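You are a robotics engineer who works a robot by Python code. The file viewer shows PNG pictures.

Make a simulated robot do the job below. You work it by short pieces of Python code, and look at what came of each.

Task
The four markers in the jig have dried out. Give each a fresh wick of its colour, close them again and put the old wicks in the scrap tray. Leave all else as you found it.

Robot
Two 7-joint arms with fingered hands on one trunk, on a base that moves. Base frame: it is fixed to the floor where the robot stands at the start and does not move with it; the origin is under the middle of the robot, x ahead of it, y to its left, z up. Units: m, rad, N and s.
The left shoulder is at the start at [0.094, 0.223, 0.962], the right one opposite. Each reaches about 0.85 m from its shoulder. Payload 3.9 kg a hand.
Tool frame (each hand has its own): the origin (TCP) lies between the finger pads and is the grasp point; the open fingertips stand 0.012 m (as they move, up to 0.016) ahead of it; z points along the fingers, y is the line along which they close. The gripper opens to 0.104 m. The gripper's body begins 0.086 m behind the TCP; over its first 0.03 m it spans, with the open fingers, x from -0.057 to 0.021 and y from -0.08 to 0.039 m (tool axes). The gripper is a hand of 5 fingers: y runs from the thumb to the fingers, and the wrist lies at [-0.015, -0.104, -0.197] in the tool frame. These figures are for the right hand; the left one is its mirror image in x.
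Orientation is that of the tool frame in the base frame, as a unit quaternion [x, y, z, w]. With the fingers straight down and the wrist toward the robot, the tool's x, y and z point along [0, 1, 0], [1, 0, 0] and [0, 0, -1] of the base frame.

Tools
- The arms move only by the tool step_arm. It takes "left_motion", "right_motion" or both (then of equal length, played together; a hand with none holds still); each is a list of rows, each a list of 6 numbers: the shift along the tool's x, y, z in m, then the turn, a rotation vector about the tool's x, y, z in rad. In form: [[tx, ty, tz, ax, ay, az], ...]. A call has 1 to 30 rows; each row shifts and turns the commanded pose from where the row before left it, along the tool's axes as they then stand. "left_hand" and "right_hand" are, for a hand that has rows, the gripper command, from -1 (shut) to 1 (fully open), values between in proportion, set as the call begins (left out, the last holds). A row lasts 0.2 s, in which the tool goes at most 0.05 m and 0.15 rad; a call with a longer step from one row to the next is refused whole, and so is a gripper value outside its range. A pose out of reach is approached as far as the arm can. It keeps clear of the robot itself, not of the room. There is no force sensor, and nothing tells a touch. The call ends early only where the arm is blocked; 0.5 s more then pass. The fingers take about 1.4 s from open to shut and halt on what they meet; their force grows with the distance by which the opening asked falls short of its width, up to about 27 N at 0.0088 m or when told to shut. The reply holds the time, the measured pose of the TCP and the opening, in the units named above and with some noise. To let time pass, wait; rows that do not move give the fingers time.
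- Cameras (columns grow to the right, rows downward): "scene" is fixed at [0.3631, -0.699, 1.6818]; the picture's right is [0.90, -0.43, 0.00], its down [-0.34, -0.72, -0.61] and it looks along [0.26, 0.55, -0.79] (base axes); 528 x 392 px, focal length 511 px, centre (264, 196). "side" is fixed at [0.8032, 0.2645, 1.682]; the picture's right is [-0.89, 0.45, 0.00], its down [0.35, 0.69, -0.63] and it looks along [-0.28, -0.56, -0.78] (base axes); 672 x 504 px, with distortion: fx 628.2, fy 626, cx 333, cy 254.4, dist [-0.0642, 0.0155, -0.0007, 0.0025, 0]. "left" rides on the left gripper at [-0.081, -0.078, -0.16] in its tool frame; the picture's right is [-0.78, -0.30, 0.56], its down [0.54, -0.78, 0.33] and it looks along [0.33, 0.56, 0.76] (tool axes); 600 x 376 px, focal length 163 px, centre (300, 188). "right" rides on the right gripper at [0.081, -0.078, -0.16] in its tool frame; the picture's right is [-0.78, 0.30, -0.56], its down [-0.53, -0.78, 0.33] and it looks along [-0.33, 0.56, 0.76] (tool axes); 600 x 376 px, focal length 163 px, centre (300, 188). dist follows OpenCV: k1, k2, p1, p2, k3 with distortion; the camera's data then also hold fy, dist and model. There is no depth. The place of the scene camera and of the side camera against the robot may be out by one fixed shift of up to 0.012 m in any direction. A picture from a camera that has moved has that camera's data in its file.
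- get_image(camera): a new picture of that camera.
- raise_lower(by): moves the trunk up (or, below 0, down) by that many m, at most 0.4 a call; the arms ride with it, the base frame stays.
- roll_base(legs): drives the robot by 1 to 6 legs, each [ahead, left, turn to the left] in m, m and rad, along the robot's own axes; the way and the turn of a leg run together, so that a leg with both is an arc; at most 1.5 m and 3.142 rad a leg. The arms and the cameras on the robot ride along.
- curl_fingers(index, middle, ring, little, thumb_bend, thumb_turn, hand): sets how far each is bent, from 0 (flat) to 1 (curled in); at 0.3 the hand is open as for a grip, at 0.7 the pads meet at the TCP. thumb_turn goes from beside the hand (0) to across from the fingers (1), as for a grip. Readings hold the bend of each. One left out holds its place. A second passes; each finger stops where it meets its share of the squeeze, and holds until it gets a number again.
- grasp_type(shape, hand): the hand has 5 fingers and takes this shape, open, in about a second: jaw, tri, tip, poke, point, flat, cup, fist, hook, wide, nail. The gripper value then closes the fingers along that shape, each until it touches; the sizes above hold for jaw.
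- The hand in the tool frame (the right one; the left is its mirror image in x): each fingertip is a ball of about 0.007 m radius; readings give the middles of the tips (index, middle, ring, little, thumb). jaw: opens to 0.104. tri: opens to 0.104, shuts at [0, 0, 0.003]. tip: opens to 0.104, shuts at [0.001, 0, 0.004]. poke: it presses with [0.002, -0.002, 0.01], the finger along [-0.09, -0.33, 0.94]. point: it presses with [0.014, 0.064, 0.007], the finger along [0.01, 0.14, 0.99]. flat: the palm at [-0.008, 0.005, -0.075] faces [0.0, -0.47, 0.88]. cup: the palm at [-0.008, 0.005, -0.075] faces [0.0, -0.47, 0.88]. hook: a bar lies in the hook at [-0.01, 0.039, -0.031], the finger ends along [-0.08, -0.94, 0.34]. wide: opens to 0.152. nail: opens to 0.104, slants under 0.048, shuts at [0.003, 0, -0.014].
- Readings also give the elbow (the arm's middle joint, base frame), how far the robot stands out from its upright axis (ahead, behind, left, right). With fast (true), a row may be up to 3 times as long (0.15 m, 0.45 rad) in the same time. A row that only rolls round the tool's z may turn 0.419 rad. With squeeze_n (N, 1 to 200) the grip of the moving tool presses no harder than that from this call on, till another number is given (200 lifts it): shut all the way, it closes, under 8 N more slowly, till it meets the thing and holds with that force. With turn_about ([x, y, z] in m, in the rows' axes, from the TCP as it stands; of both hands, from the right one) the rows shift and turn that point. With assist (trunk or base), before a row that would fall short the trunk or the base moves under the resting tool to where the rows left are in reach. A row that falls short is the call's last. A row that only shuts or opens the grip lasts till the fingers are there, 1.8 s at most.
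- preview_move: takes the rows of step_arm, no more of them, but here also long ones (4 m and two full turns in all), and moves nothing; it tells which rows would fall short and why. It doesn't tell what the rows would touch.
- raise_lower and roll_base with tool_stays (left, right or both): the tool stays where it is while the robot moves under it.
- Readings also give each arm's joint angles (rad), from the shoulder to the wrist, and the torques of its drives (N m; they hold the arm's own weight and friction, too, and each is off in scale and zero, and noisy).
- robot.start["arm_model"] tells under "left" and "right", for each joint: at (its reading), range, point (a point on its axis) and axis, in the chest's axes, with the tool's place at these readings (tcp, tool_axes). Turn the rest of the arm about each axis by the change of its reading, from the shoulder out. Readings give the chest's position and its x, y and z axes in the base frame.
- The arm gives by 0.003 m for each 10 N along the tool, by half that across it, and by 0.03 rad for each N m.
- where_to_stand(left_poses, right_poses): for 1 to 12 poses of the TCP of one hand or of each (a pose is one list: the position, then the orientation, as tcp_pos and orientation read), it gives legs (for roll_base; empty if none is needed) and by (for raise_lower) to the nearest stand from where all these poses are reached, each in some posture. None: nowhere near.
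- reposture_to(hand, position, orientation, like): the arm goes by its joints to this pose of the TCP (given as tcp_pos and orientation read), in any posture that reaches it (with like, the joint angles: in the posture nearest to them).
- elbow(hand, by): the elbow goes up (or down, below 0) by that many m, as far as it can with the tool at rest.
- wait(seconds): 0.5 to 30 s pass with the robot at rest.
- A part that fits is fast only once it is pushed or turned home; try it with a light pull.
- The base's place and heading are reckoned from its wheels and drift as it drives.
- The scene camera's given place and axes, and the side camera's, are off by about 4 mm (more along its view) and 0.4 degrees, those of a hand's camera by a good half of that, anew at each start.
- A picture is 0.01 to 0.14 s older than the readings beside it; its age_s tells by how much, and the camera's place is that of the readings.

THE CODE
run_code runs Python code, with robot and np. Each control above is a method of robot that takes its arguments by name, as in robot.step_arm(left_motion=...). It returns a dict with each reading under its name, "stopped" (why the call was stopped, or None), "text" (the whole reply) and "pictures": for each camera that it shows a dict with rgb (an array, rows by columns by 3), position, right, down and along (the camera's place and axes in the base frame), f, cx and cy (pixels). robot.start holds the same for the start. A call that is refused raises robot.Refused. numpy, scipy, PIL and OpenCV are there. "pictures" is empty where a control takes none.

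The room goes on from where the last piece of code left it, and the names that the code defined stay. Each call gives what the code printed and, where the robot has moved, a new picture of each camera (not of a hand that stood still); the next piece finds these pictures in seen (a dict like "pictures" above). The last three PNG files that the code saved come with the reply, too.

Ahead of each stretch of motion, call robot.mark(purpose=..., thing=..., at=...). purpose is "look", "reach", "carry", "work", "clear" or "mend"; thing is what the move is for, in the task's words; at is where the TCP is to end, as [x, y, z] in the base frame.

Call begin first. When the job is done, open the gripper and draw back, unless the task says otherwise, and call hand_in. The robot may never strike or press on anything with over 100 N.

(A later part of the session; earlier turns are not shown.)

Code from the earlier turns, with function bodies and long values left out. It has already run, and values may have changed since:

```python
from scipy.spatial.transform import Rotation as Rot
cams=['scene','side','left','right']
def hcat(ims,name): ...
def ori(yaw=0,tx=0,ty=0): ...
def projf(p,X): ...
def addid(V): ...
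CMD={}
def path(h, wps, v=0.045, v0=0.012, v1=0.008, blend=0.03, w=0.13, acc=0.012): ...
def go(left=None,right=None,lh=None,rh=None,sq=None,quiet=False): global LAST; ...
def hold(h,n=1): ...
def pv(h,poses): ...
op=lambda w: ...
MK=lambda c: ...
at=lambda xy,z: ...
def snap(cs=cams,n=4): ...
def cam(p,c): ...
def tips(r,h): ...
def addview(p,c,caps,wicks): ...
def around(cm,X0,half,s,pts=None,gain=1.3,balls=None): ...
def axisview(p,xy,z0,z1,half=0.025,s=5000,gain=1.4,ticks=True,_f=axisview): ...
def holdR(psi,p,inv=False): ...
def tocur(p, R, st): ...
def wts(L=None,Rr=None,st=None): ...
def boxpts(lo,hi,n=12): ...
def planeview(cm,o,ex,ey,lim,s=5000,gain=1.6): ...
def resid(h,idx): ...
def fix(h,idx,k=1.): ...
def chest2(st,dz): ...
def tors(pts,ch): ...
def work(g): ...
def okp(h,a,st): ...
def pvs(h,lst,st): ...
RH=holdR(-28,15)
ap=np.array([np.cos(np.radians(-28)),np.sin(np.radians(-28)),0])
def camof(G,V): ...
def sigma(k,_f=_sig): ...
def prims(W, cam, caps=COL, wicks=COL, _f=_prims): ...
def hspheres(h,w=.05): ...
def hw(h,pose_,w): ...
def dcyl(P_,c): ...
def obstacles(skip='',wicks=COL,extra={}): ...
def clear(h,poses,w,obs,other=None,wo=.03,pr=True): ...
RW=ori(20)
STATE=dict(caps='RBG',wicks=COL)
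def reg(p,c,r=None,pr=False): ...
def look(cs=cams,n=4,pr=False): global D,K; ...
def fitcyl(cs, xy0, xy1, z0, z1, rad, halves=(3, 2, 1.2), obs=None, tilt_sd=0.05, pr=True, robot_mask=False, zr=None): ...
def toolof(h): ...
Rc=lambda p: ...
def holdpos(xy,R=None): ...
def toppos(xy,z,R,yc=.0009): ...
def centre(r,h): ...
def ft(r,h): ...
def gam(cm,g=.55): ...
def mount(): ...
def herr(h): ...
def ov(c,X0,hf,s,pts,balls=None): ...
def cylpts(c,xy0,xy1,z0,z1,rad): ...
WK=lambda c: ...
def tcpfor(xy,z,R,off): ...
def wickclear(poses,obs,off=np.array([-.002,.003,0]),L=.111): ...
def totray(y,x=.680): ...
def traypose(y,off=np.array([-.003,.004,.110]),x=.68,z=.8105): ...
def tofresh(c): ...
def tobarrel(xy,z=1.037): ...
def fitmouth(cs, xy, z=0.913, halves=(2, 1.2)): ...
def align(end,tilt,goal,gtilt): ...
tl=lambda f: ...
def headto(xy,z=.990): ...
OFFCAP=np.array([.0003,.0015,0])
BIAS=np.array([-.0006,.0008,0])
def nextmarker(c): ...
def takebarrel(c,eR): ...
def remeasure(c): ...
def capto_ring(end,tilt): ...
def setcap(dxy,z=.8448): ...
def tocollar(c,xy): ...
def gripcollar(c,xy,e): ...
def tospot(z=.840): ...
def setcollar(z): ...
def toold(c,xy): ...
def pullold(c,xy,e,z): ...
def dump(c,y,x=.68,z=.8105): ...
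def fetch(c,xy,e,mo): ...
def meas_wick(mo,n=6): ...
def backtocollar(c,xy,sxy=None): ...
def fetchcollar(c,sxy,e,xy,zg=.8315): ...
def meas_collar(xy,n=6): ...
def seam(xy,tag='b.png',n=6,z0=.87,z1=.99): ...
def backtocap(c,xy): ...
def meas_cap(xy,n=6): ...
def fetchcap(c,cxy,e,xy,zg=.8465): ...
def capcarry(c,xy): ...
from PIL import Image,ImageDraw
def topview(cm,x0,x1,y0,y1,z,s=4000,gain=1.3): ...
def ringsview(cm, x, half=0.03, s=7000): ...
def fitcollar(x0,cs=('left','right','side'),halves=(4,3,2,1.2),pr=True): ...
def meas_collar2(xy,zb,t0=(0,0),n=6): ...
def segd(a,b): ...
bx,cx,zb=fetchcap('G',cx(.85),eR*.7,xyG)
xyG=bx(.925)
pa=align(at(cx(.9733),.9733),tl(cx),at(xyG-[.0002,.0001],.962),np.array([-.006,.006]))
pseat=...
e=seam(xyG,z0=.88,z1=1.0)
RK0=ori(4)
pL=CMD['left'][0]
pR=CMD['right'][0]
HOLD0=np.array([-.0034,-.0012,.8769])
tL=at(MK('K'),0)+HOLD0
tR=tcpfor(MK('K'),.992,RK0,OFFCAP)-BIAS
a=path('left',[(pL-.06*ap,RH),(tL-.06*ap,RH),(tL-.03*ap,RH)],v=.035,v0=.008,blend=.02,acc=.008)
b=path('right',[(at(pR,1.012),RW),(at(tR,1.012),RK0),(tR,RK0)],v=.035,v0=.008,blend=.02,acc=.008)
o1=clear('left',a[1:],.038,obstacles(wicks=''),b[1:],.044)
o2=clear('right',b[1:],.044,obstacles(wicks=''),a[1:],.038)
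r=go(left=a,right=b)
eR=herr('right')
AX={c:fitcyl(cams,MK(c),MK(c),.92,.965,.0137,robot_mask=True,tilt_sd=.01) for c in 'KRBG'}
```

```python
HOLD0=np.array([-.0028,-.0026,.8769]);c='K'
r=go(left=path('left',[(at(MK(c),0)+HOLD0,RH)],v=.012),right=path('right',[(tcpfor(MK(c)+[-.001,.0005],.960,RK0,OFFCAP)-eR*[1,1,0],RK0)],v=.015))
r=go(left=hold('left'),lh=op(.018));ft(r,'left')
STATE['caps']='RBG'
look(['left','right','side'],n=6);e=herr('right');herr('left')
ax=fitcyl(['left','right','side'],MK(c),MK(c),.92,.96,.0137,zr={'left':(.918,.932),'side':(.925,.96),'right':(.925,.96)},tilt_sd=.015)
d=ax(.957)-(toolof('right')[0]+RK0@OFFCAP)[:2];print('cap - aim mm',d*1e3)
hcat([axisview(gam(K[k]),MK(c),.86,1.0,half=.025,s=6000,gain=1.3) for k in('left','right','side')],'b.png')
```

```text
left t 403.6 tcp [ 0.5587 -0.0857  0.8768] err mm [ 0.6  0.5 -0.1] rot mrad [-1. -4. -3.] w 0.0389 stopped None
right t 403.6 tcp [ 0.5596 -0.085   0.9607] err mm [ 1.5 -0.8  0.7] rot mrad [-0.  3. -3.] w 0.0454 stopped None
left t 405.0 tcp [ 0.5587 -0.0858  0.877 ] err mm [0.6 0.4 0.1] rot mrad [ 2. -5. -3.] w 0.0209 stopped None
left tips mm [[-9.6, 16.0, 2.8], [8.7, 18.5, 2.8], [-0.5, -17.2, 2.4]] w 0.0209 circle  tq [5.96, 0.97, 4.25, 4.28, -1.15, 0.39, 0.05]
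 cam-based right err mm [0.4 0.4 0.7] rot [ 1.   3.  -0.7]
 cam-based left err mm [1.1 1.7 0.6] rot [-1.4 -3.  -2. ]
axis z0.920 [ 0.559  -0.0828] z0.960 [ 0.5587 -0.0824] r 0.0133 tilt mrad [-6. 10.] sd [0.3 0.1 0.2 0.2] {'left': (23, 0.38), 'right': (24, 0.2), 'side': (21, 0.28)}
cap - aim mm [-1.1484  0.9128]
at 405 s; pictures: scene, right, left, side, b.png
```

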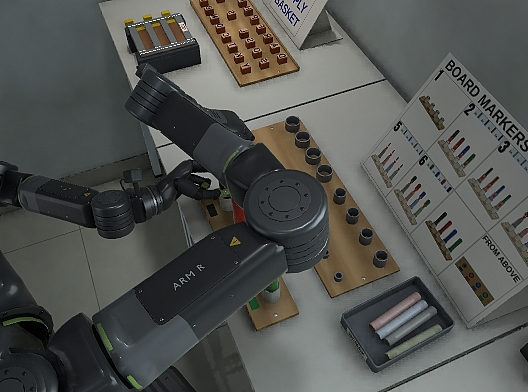

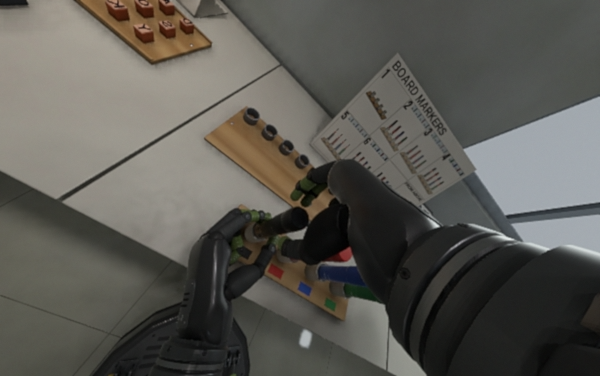

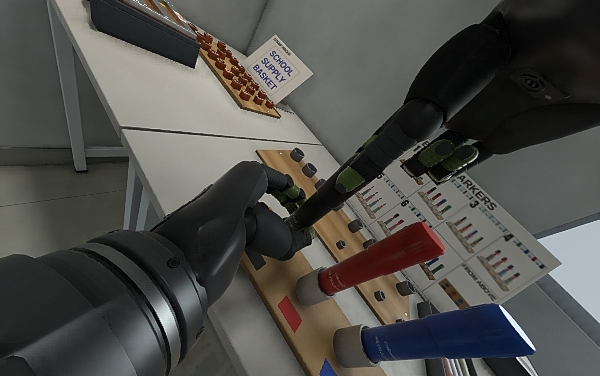

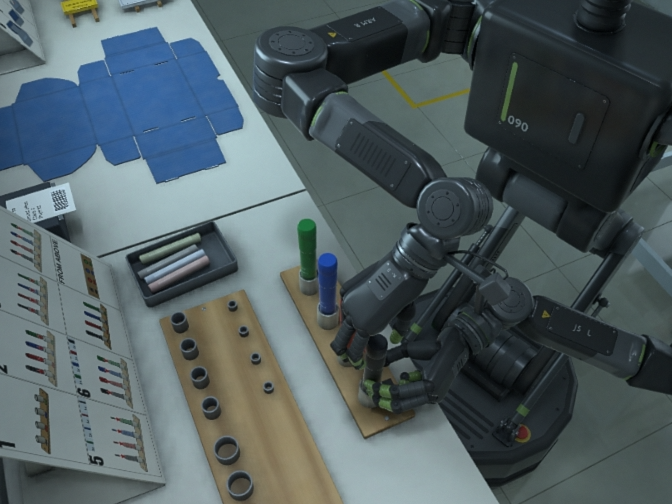

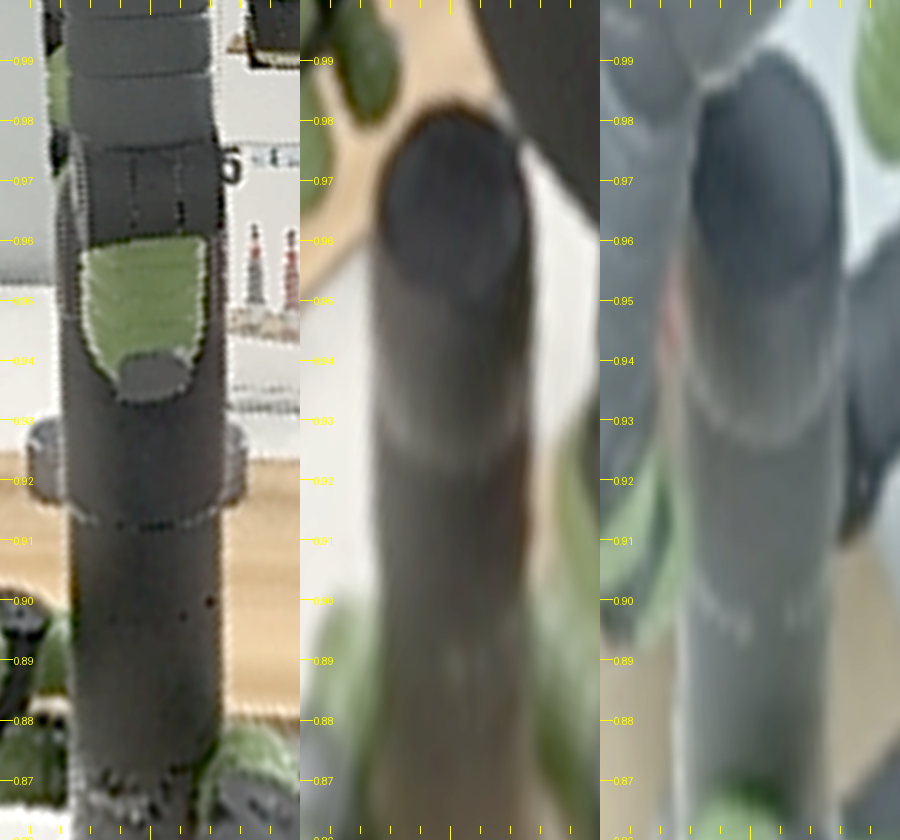

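```python
r=go(right=path('right',[(CMD['right'][0]+np.r_[d*.8,0],None)],v=.003),rh=op(.018));ft(r,'right');ft(r,'left')
xyK=ax(.92);e=seam(xyK,tag='a.png',z0=.86,z1=.98,n=5);herr('left')
pK=CMD['right'][0].copy()
robot.mark(purpose="work",thing="black marker, light pull to check collar and cap",at=(pK+[0,0,.0026]).tolist())
r=go(right=path('right',[(pK+[0,0,.0026],None)],v=.0013,v0=.0013,v1=.0013));ft(r,'right');ft(r,'left')
e=seam(xyK,z0=.86,z1=.98,n=6);herr('left')
```

```text
right t 405.7 tcp [ 0.558  -0.0835  0.9615] err mm [ 0.9 -0.   1.5] rot mrad [ 3.  3. -2.] w 0.0274 stopped None
right tips mm [[8.1, 18.2, 2.9], [-8.5, 20.0, 3.0], [1.0, -17.3, 2.8]] w 0.0274 circle (array([-2.1,  1.8]), 19.3) tq [16.72, -0.55, 6.19, 0.26, -0.88, 0.13, -0.02]
left tips mm [[-7.3, 17.0, 4.0], [9.6, 18.2, 4.6], [0.0, -18.0, 2.5]] w 0.0209 circle  tq [5.67, 0.54, 4.0, 4.53, -1.14, 0.4, 0.1]
 cam-based right err mm [0.8 0.2 0.6] rot [ 1.1  2.9 -1. ]
 cam-based left err mm [1.4 1.8 0.8] rot [-1.6 -3.1 -1.5]
right t 406.7 tcp [ 0.5584 -0.0844  0.9635] err mm [ 1.3 -0.9  0.9] rot mrad [-0.  3.  1.] w 0.0231 stopped None
right tips mm [[7.6, 17.1, 2.6], [-8.3, 18.6, 3.0], [0.3, -17.1, 1.9]] w 0.0231 circle (array([-1.9,  1.3]), 18.5) tq [16.95, -0.23, 6.05, 0.22, -1.21, 0.09, 0.02]
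left tips mm [[-8.9, 17.4, 3.7], [9.6, 18.2, 4.6], [0.1, -18.0, 2.1]] w 0.0221 circle  tq [5.28, 1.23, 4.52, 4.56, -1.12, 0.41, -0.08]
 cam-based right err mm [ 1.3 -0.1 -0.7] rot [ 2.1  5.6 -0.1]
 cam-based left err mm [1.4 1.7 0.6] rot [-1.7 -2.8 -2. ]
at 407 s; pictures: scene, right, side, a.png, b.png
```

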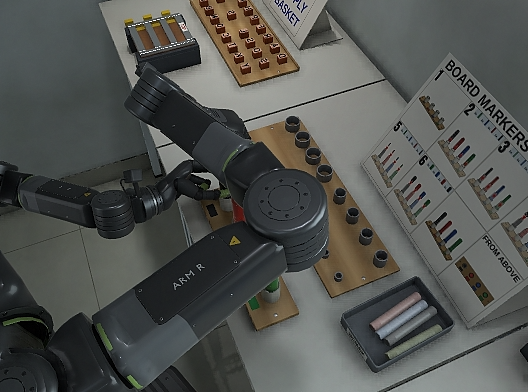

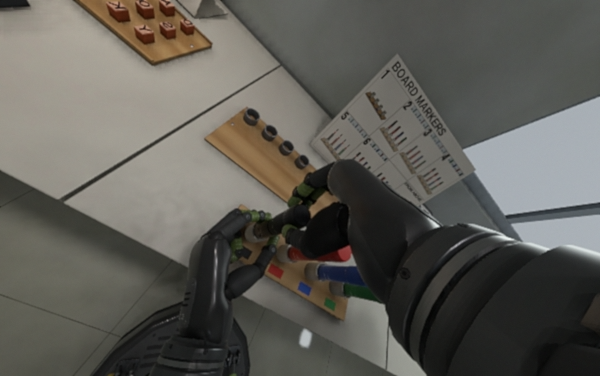

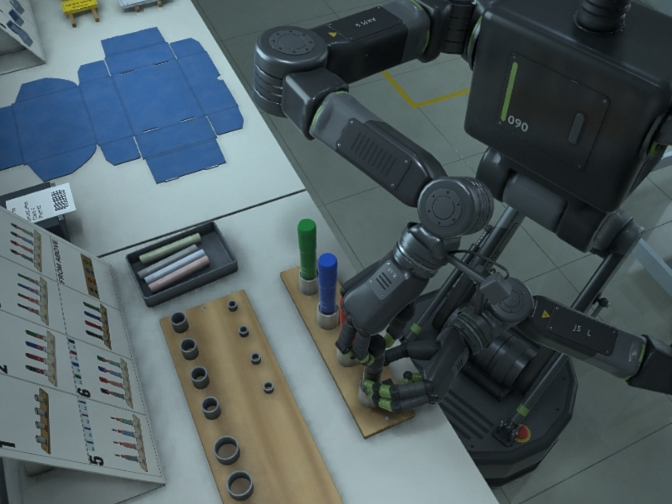

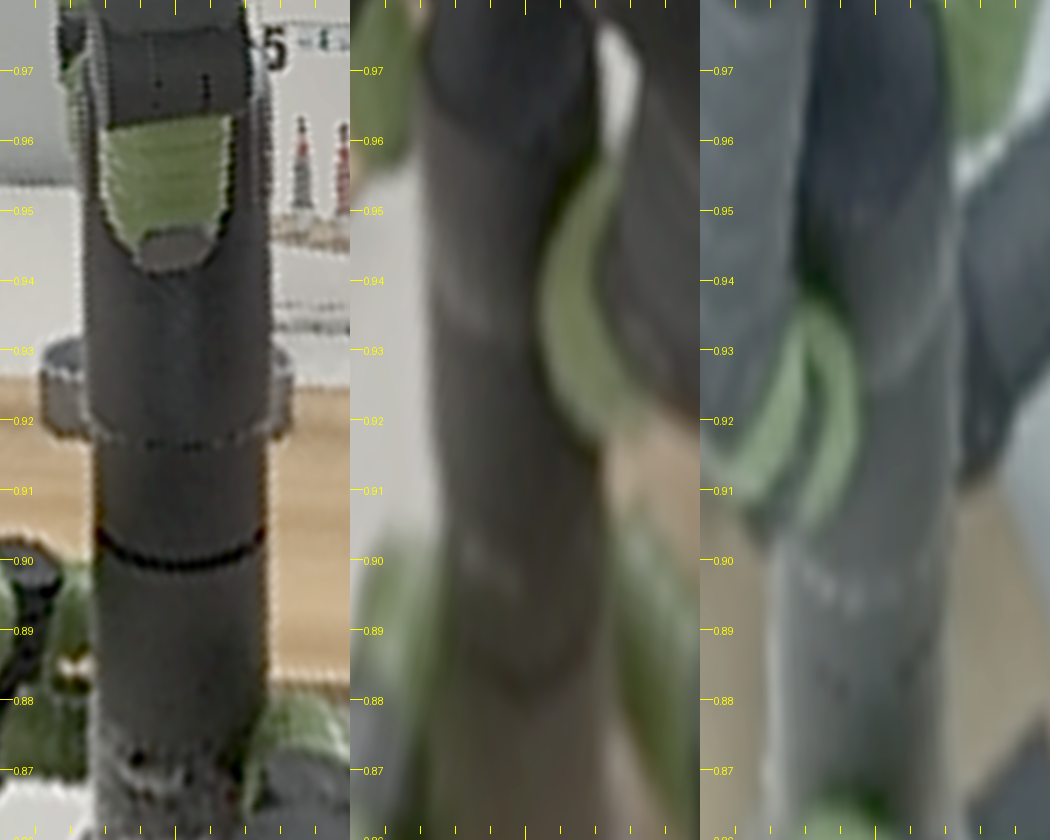

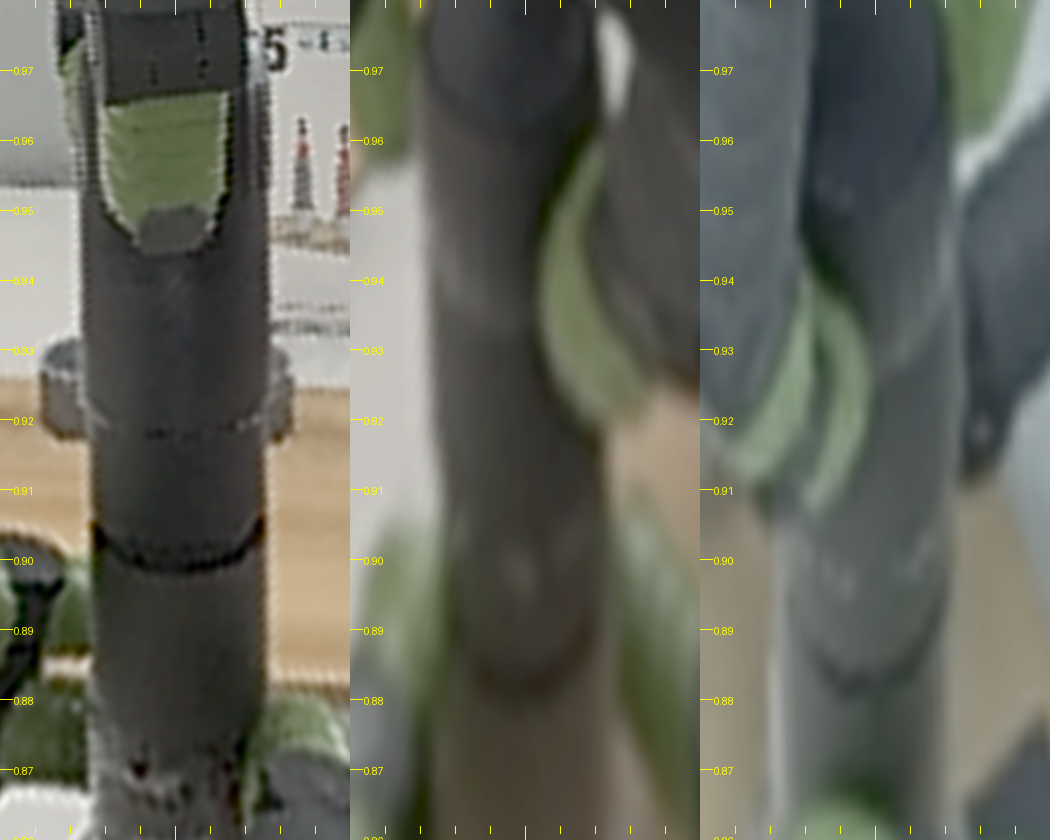

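```python
robot.mark(purpose="mend",thing="head of the black marker (collar with cap), lifted clear to be pressed home again",at=(pK+[0,0,.038]).tolist())
r=go(right=path('right',[(pK+[0,0,.038],None)],v=.009,v0=.003,v1=.005,acc=.003));ft(r,'right')
def meas_head(xy,zb,n=8):
    look(['left','right','side'],n=n);e=herr('right')
    bx=fitcyl(['left','right','side'],xy,xy,.872,.900,.0123,tilt_sd=.02,zr={'right':(.885,.90),'side':(.872,.895),'left':(.875,.897)})
    b1=fitcyl(['left','right','side'],xy,xy,zb+.001,zb+.014,.0124,tilt_sd=.03,halves=(4,3,2,1.2))
    c1=fitcyl(['left','right','side'],b1(zb+.017),b1(zb+.017),zb+.018,zb+.06,.0137,tilt_sd=.05,halves=(4,3,2,1.2),zr={'left':(zb+.018,zb+.035),'side':(zb+.02,zb+.055),'right':(zb+.022,zb+.058)})
    print('band - neck mm',np.round((b1(zb+.007)-bx(.912))*1e3,1),'cap line at band',np.round((c1(zb+.007)-bx(.912))*1e3,1))
    hcat([axisview(gam(K[k]),bx(.912),.87,1.02,half=.025,s=6000,gain=1.3) for k in('left','right','side')],'b.png')
    return bx,b1,c1
bx,b1,c1=meas_head(xyK+[.001,-.0005],.9415)
```

```text
right t 408.2 tcp [ 0.5582 -0.0837  0.9983] err mm [ 1.1 -0.2  0.3] rot mrad [ 3.  3. -2.] w 0.0222 stopped None
right tips mm [[7.6, 17.1, 2.6], [-9.2, 19.5, 3.4], [0.3, -17.1, 1.9]] w 0.0222 circle (array([-3.2,  1.5]), 19.0) tq [16.86, -0.42, 6.09, 0.03, -1.13, 0.1, -0.01]
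 cam-based right err mm [1.3 0.4 1. ] rot [ 3.   4.  -1.7]
axis z0.872 [ 0.5598 -0.0831] z0.900 [ 0.5598 -0.0835] r 0.0124 tilt mrad [  2. -13.] sd [0.4 0.3 0.4 0.2] {'left': (24, 0.32), 'right': (16, 0.31), 'side': (24, 0.95)}
axis z0.943 [ 0.5602 -0.0826] z0.956 [ 0.5603 -0.0827] r 0.0125 tilt mrad [14. -7.] sd [0.3 0.2 0.3 0.1] {'left': (24, 0.14), 'right': (24, 0.22), 'side': (10, 0.21)}
axis z0.960 [ 0.561  -0.0826] z1.002 [ 0.5612 -0.0833] r 0.0136 tilt mrad [  4. -16.] sd [0.4 0.1 0.4 0.4] {'left': (24, 0.14), 'right': (14, 0.38), 'side': (13, 0.12)}
band - neck mm [0.4 1. ] cap line at band [1.1 1.2]
at 408 s; pictures: scene, right, side, b.png
```

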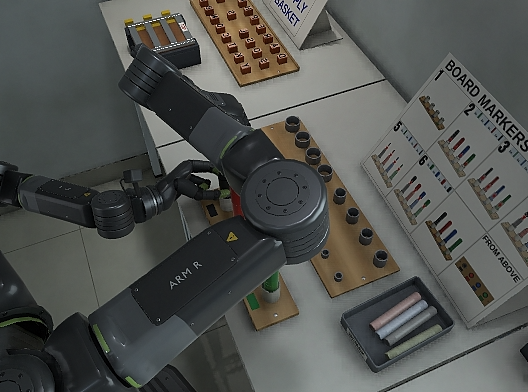

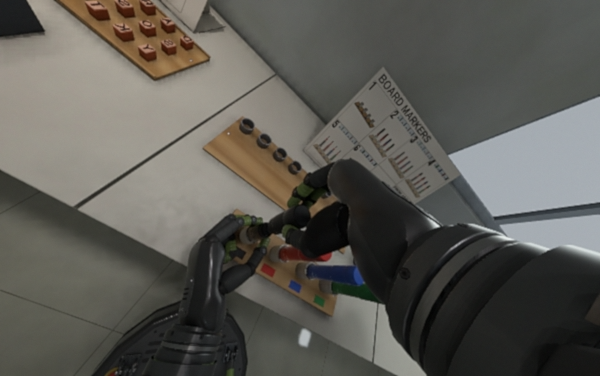

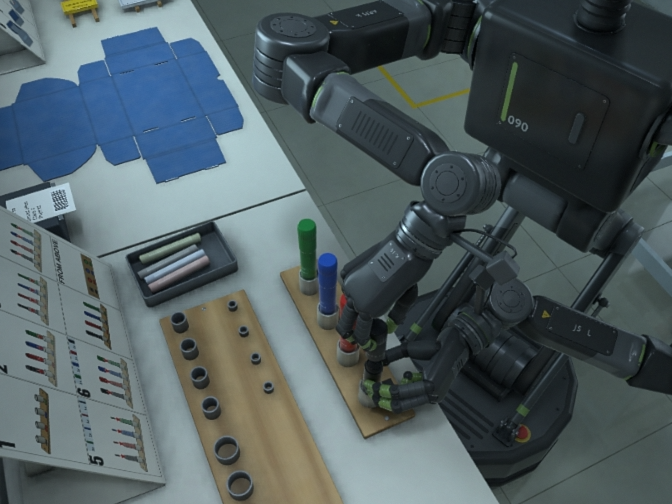

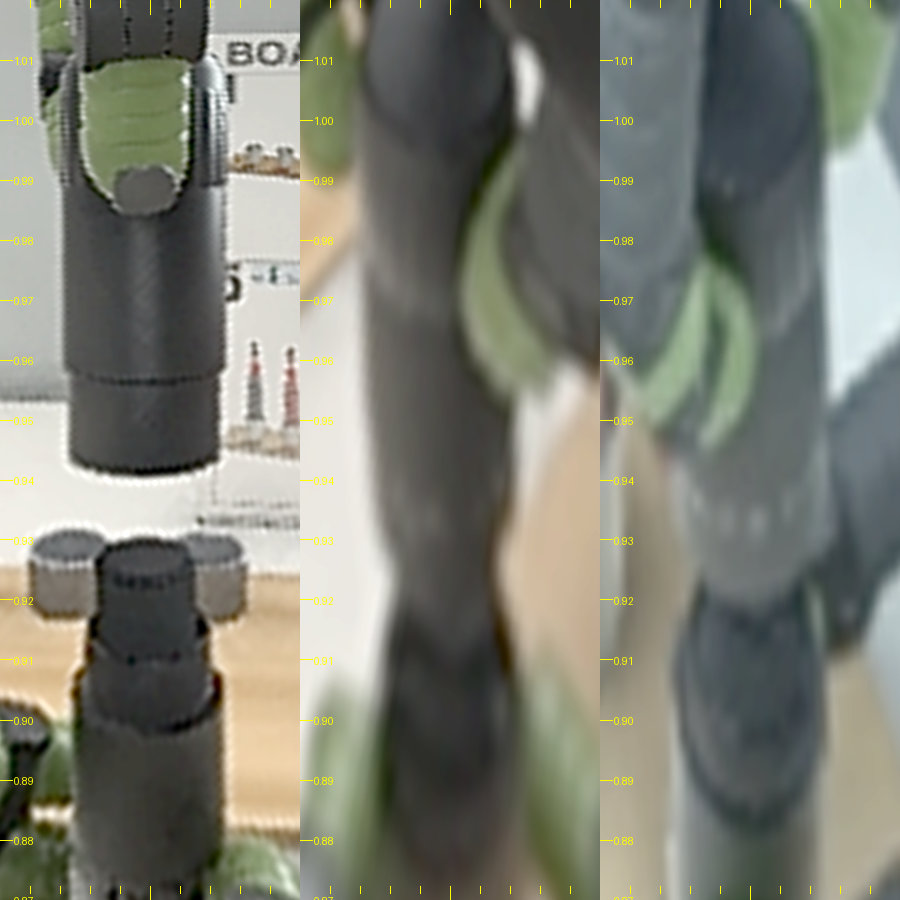

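```python
hcat([axisview(gam(K['side']),xy_,.83,1.03,half=.025,s=5000,gain=1.4) for xy_ in(AX['G'](.92),AX['B'](.92),bx(.912))]+[axisview(gam(K['scene']),bx(.912),.83,1.03,half=.025,s=5000,gain=1.6)],'a.png')
def headview(cm,x):
    a=np.r_[x[3:5],1.];a/=np.linalg.norm(a);u=np.cross(a,[0,1,0]);u/=np.linalg.norm(u);v=np.cross(a,u);th=np.linspace(0,2*np.pi,36,endpoint=False);P=[]
    for h,r_ in[(0,.0125),(.0155,.0137),(.0475,.0139),(.0685,.0128)]:
        P.append(x[:3]+a*h+r_*(np.cos(th)[:,None]*u+np.sin(th)[:,None]*v))
    P=np.concatenate(P);uv=projf(cm,P);c0=uv.mean(0);hw_=int(np.abs(uv-c0).max()+8);sc=max(1,int(260/hw_));x0,y0=int(c0[0])-hw_,int(c0[1])-hw_
    im=Image.fromarray(np.clip(gam(cm)['rgb'].astype(float)*1.6,0,255).astype(np.uint8)).crop((x0,y0,x0+2*hw_,y0+2*hw_)).resize((2*hw_*sc,2*hw_*sc),Image.BICUBIC);d=ImageDraw.Draw(im)
    for p in uv: q=(p-[x0,y0]+.5)*sc;d.ellipse([q[0]-1,q[1]-1,q[0]+1,q[1]+1],fill='yellow')
    return im
xh=np.r_[.5600,-.0826,.9435,.022,-.008]
hcat([headview(K[k],xh) for k in('left','right','side')],'b.png')
```

```text
Traceback (most recent call last):
  File "code173", line 1, in <module>
    hcat([axisview(gam(K['side']),xy_,.83,1.03,half=.025,s=5000,gain=1.4) for xy_ in(AX['G'](.92),AX['B'](.92),bx(.912))]+[axisview(gam(K['scene']),bx(.912),.83,1.03,half=.025,s=5000,gain=1.6)],'a.png')
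                                                                                                                                        ~^^^^^^^^^
KeyError: 'scene'
at 408 s; pictures: none, as the robot has not moved
```

```python
look(n=8)
hcat([axisview(gam(K['side']),xy_,.83,1.03,half=.025,s=5000,gain=1.4) for xy_ in(AX['G'](.92),AX['B'](.92),bx(.912))]+[axisview(gam(K['scene']),bx(.912),.83,1.03,half=.025,s=5000,gain=1.6)],'a.png')
def headview(cm,x):
    a=np.r_[x[3:5],1.];a/=np.linalg.norm(a);u=np.cross(a,[0,1,0]);u/=np.linalg.norm(u);v=np.cross(a,u);th=np.linspace(0,2*np.pi,36,endpoint=False);P=[]
    for h,r_ in[(0,.0125),(.0155,.0137),(.0475,.0139),(.0685,.0128)]:
        P.append(x[:3]+a*h+r_*(np.cos(th)[:,None]*u+np.sin(th)[:,None]*v))
    P=np.concatenate(P);uv=projf(cm,P);c0=uv.mean(0);hw_=int(np.abs(uv-c0).max()+8);sc=max(1,int(260/hw_));x0,y0=int(c0[0])-hw_,int(c0[1])-hw_
    im=Image.fromarray(np.clip(gam(cm)['rgb'].astype(float)*1.6,0,255).astype(np.uint8)).crop((x0,y0,x0+2*hw_,y0+2*hw_)).resize((2*hw_*sc,2*hw_*sc),Image.BICUBIC);d=ImageDraw.Draw(im)
    for p in uv: q=(p-[x0,y0]+.5)*sc;d.ellipse([q[0]-1,q[1]-1,q[0]+1,q[1]+1],fill='yellow')
    return im
xh=np.r_[.5600,-.0826,.9435,.022,-.008]
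hcat([headview(K[k],xh) for k in('left','right','side')],'b.png')
```

```text
at 408 s; pictures: a.png, b.png
```

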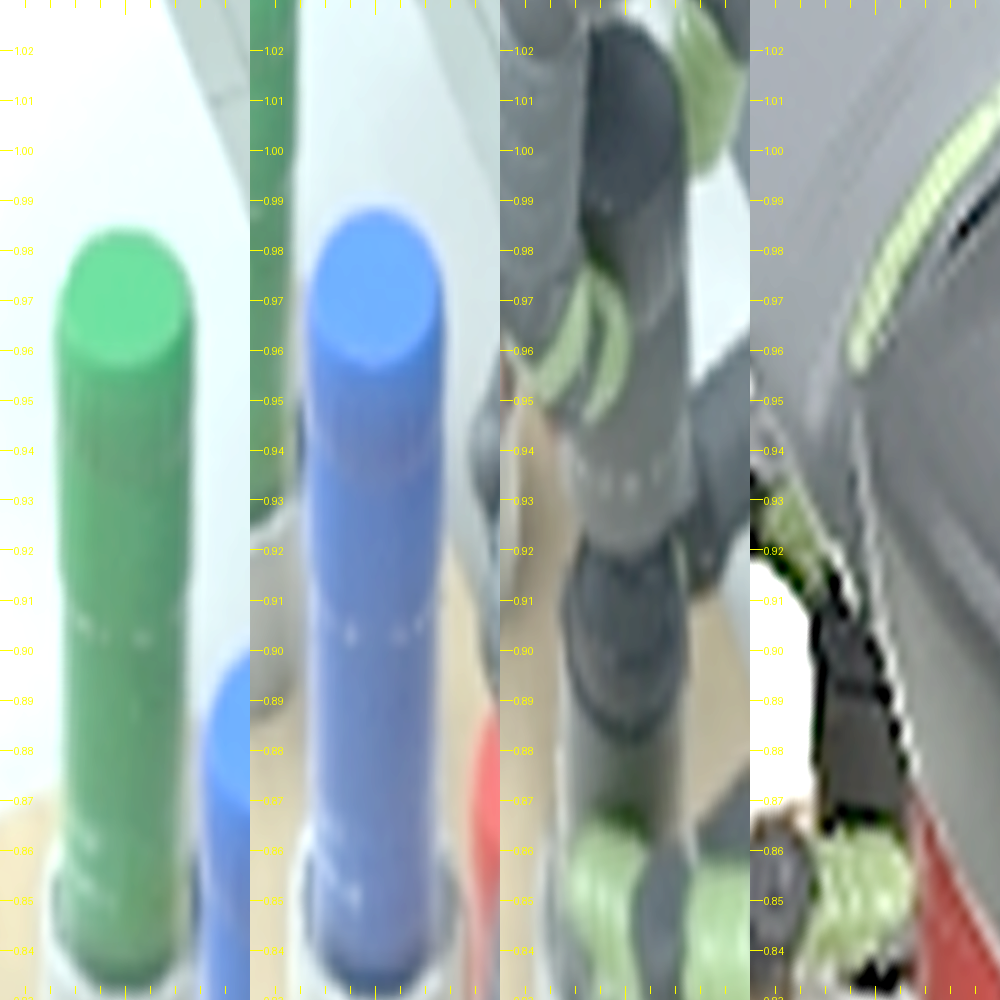

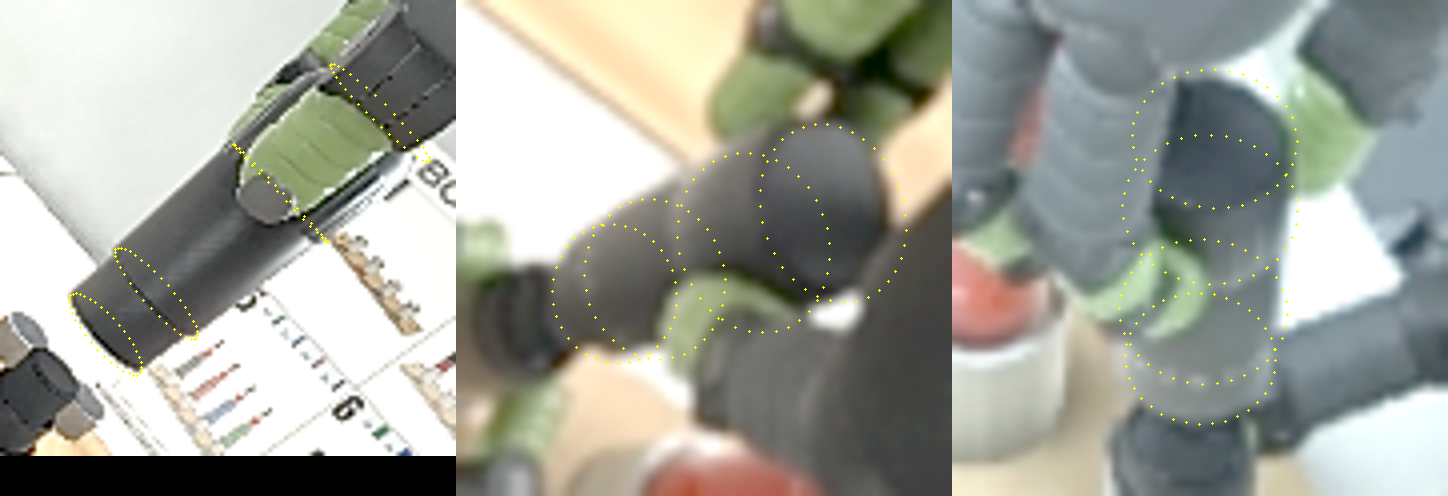

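```python
xyK=np.array([.5598,-.0834]);BTK=np.array([-.016,0.])
pa=align(np.array([.5596,-.0826,.9435]),np.array([.04,-.005]),at(xyK,.935),BTK);print(pa[0],CMD['right'][0])
pl=path('right',[pa,(pa[0]-[0,0,.0168],None)],v=.005,v0=.003,v1=.002,blend=.002,acc=.003,w=.04)
clear('right',pl,.022,obstacles('K',wicks=''))
r=go(right=pl);ft(r,'right')
bx,b1,c1=meas_head(xyK,.918)
```

```text
[ 0.5543 -0.084   0.9893] [ 0.5571 -0.0835  0.998 ]
right 6 rows; clearance mm [('markerR', 29, 5), ('hand', 65, 5), ('markerB', 90, 5), ('sleeveK', 115, 5)]
right t 410.1 tcp [ 0.5558 -0.0837  0.9732] err mm [1.5 0.3 0.7] rot mrad [ 1.  5. -0.] w 0.0221 stopped None
right tips mm [[8.0, 16.9, 3.6], [-9.2, 19.5, 3.4], [0.3, -17.1, 1.9]] w 0.0221 circle (array([-3.1,  1.5]), 19.0) tq [16.19, -0.14, 5.88, 0.2, -1.28, 0.17, 0.07]
 cam-based right err mm [0.4 0.5 0.5] rot [0.7 3.7 0.6]
axis z0.872 [ 0.5587 -0.0832] z0.900 [ 0.5589 -0.0834] r 0.0124 tilt mrad [ 9. -8.] sd [0.4 0.3 0.4 0.2] {'left': (23, 0.26), 'right': (6, 0.29), 'side': (17, 0.29)}
axis z0.919 [ 0.5593 -0.0845] z0.932 [ 0.5595 -0.0845] r 0.0123 tilt mrad [13. -2.] sd [0.2 0.2 0.3 0.2] {'left': (23, 0.43), 'right': (21, 0.13), 'side': (14, 0.32)}
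axis z0.936 [ 0.5583 -0.0841] z0.978 [ 0.5584 -0.0838] r 0.0136 tilt mrad [3. 7.] sd [0.5 0.1 0.4 0.3] {'left': (24, 0.1), 'right': (15, 0.21), 'side': (9, 0.17)}
band - neck mm [ 0.4 -1. ] cap line at band [-0.8 -0.7]
at 410 s; pictures: scene, right, side, b.png
```

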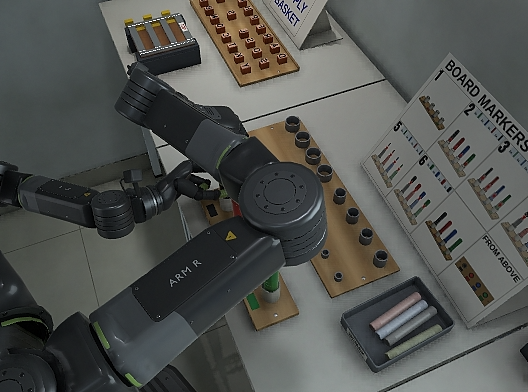

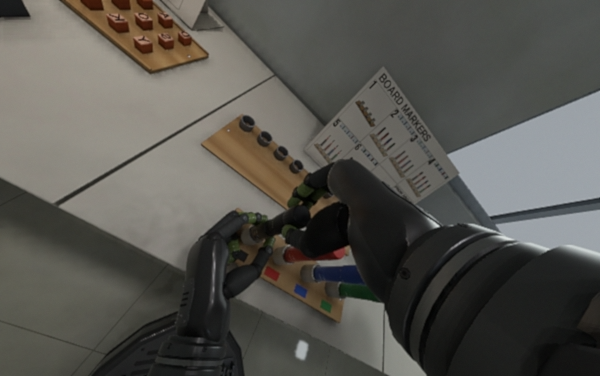

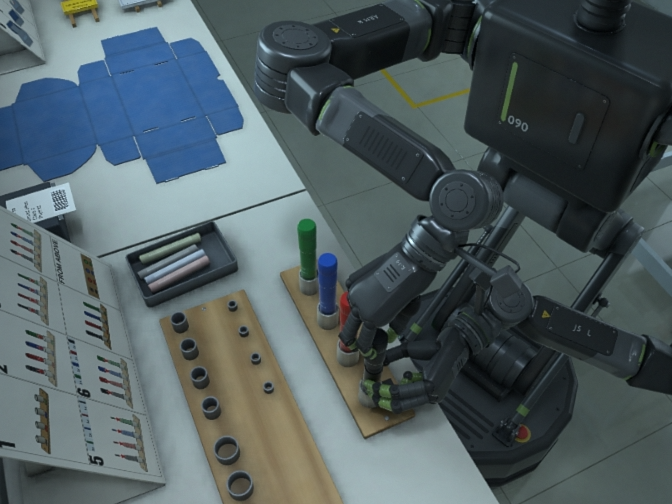

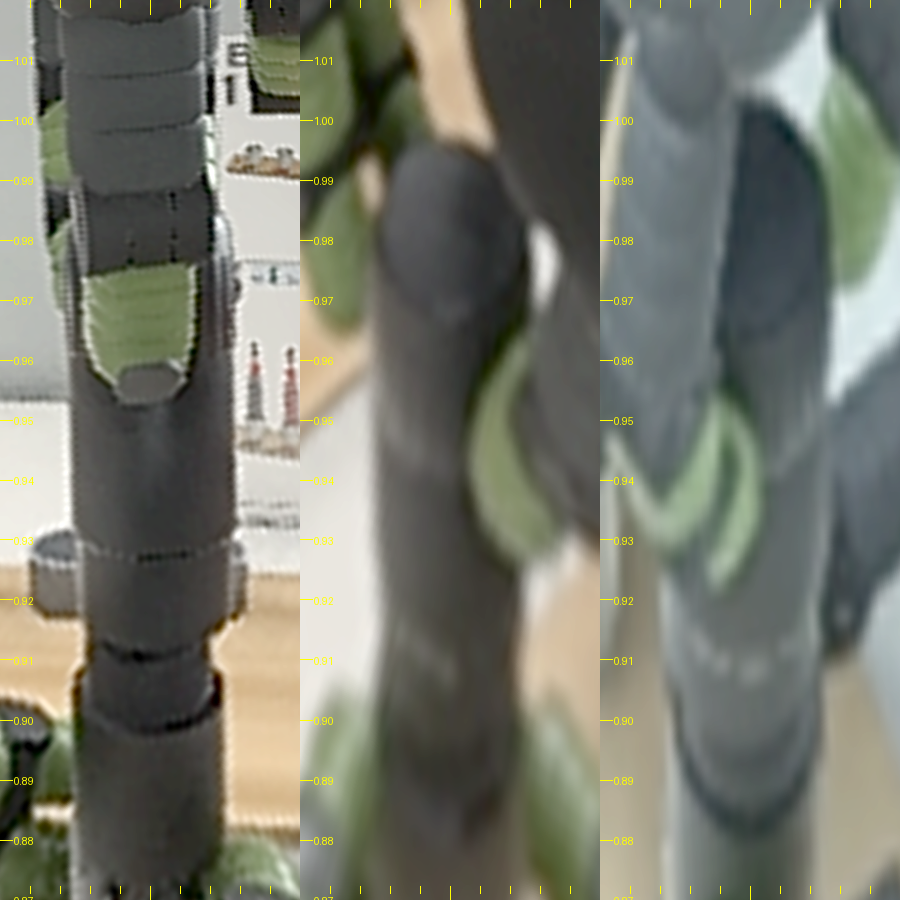

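```python
pa=align(np.array([.5591,-.0845,.9165]),np.array([-.008,.010]),np.array([.5593,-.0835,.9162]),np.array([-.014,.0]));print(pa[0],CMD['right'][0])
r=go(right=path('right',[pa],v=.001,v0=.001,v1=.001));
robot.mark(purpose="work",thing="collar of the black marker, pressed home",at=(pa[0]-[0,0,.022]).tolist())
r=go(right=path('right',[(pa[0]-[0,0,.0105],None)],v=.003,v0=.002,v1=.002,acc=.002));ft(r,'right')
xyK=np.array([.5593,-.0835]);e=seam(xyK,z0=.87,z1=.99);herr('left')
```

```text
[ 0.5542 -0.0836  0.9722] [ 0.5543 -0.084   0.9725]
right t 410.8 tcp [ 0.5559 -0.0841  0.9728] err mm [ 1.7 -0.5  0.6] rot mrad [ 1.  7. -0.] w 0.0216 stopped None
right t 412.2 tcp [ 0.5546 -0.0834  0.9633] err mm [0.4 0.2 1.6] rot mrad [ 1.  7. -0.] w 0.0228 stopped None
right tips mm [[8.1, 16.4, 2.8], [-8.8, 18.1, 3.7], [0.2, -17.1, 1.8]] w 0.0228 circle (array([-2. ,  1.1]), 18.3) tq [16.97, -0.22, 6.29, 0.1, -1.0, 0.07, -0.02]
 cam-based right err mm [ 0.3  0.5 -0.1] rot [-0.5  6.5  0.8]
 cam-based left err mm [1.1 1.7 0.1] rot [-1.7 -2.2 -1.9]
at 412 s; pictures: scene, right, side, b.png
```

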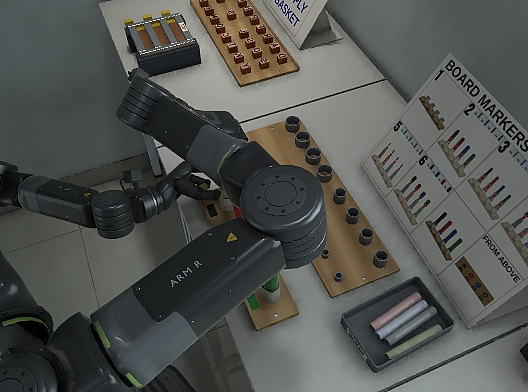

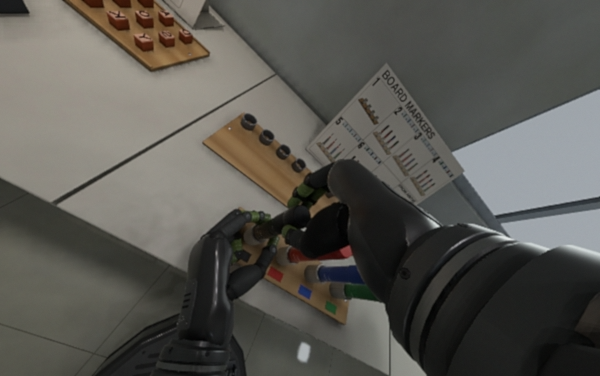

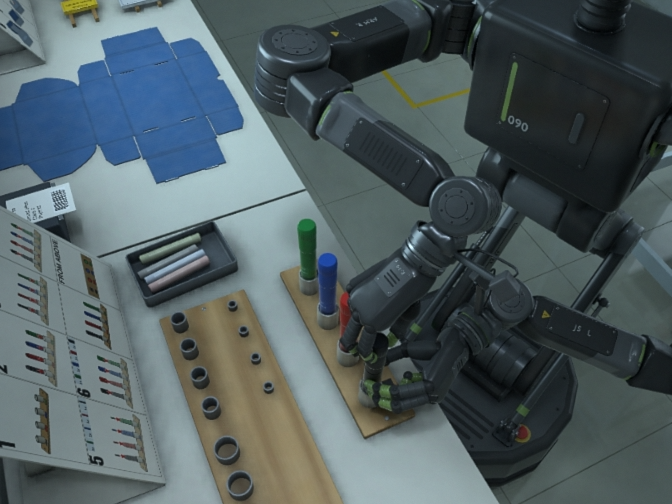

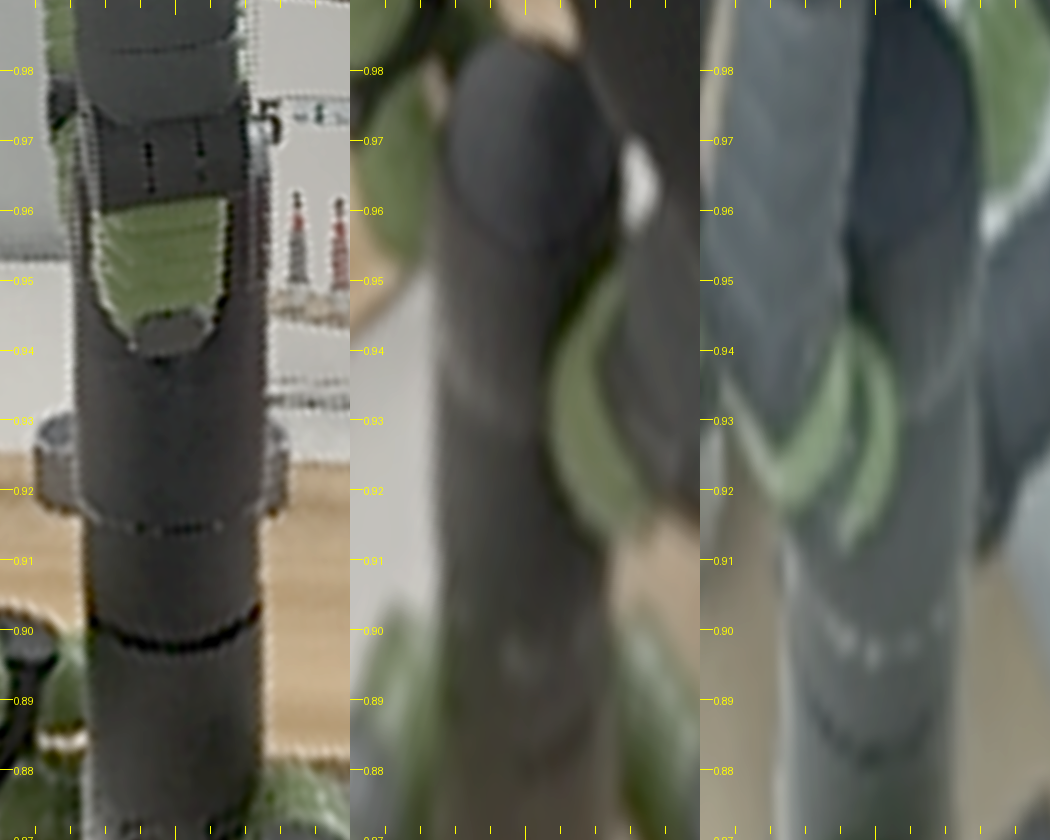

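```python
r=go(right=hold('right'),rh=op(.0138));ft(r,'right')
pseat=CMD['right'][0].copy()
r=go(right=path('right',[(pseat+[-.0008,-.0009,-.0125],None)],v=.002,v0=.002,v1=.002));ft(r,'right')
e=seam(xyK,z0=.87,z1=.99);herr('left')
```

```text
right t 412.7 tcp [ 0.5547 -0.0833  0.9636] err mm [0.5 0.3 1.9] rot mrad [ 1.  7. -0.] w 0.0209 stopped None
right tips mm [[7.8, 15.7, 3.7], [-7.3, 17.9, 3.1], [-0.4, -15.3, 2.3]] w 0.0209 circle (array([-2. ,  1.7]), 17.1) tq [16.69, 0.35, 6.0, 0.24, -1.19, 0.17, 0.01]
right t 414.2 tcp [ 0.5551 -0.0836  0.9581] err mm [1.7 0.9 8.9] rot mrad [ 4. -4.  1.] w 0.0197 stopped None
right tips mm [[8.5, 14.2, 2.8], [-7.8, 17.1, 2.4], [0.3, -14.9, 2.1]] w 0.0197 circle (array([-2.2,  1.5]), 16.6) tq [9.49, -0.13, 1.65, 0.79, 1.27, -0.15, -0.12]
 cam-based right err mm [1.5 0.6 8.2] rot [ 7.5 -2.   0.3]
 cam-based left err mm [1.1 1.4 0.4] rot [-0.8 -3.2 -1.8]
at 414 s; pictures: scene, right, side, b.png
```

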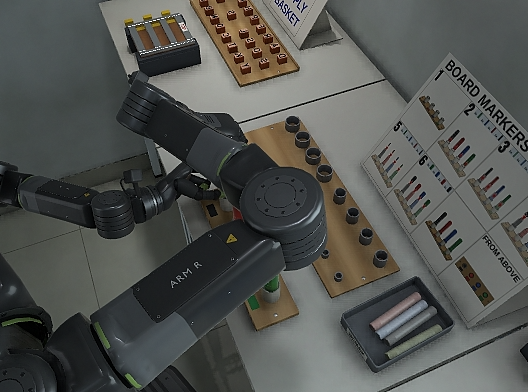

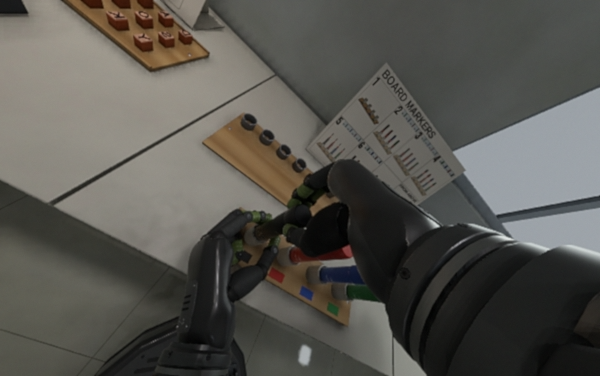

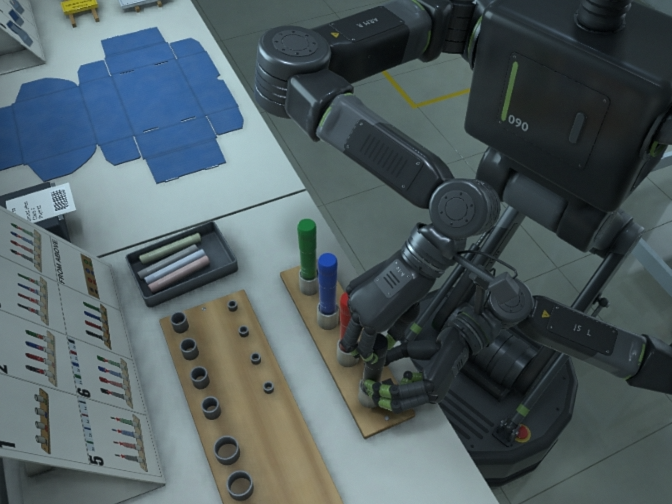

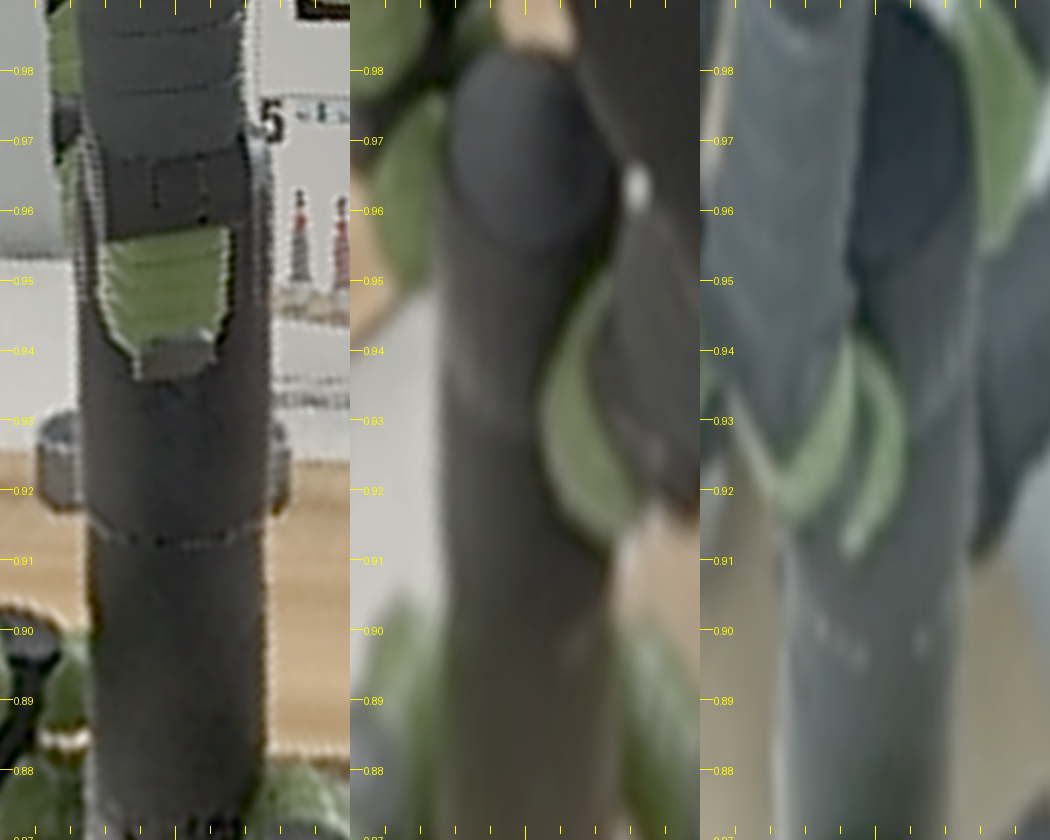

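```python
robot.mark(purpose="work",thing="black marker, light pull to check collar and cap",at=at(pseat,.961).tolist())
r=go(right=path('right',[(at(pseat,.958),None),(at(pseat,.9612),None)],v=.0025,v0=.0025,v1=.001,acc=.001,blend=.001));ft(r,'right');ft(r,'left')
e=seam(xyK,z0=.87,z1=.99);herr('left')
```

```text
right t 415.8 tcp [ 0.5549 -0.0832  0.9615] err mm [0.7 0.4 0.3] rot mrad [-3.  3. -2.] w 0.0194 stopped None
right tips mm [[9.4, 14.1, 2.1], [-8.6, 16.1, 2.9], [0.7, -15.9, 2.8]] w 0.0194 circle (array([-1.2,  0.9]), 16.9) tq [16.92, -0.52, 6.17, 0.05, -1.17, 0.14, 0.01]
left tips mm [[-8.8, 15.8, 2.9], [8.8, 18.1, 2.9], [-0.9, -17.8, 2.1]] w 0.0225 circle  tq [5.71, 0.85, 4.66, 3.7, -1.19, 0.47, 0.03]
 cam-based right err mm [0.5 0.6 0.6] rot [ 0.6  4.2 -1.1]
 cam-based left err mm [1.4 1.7 0.7] rot [-1.2 -3.  -2. ]
at 416 s; pictures: scene, right, side, b.png
```

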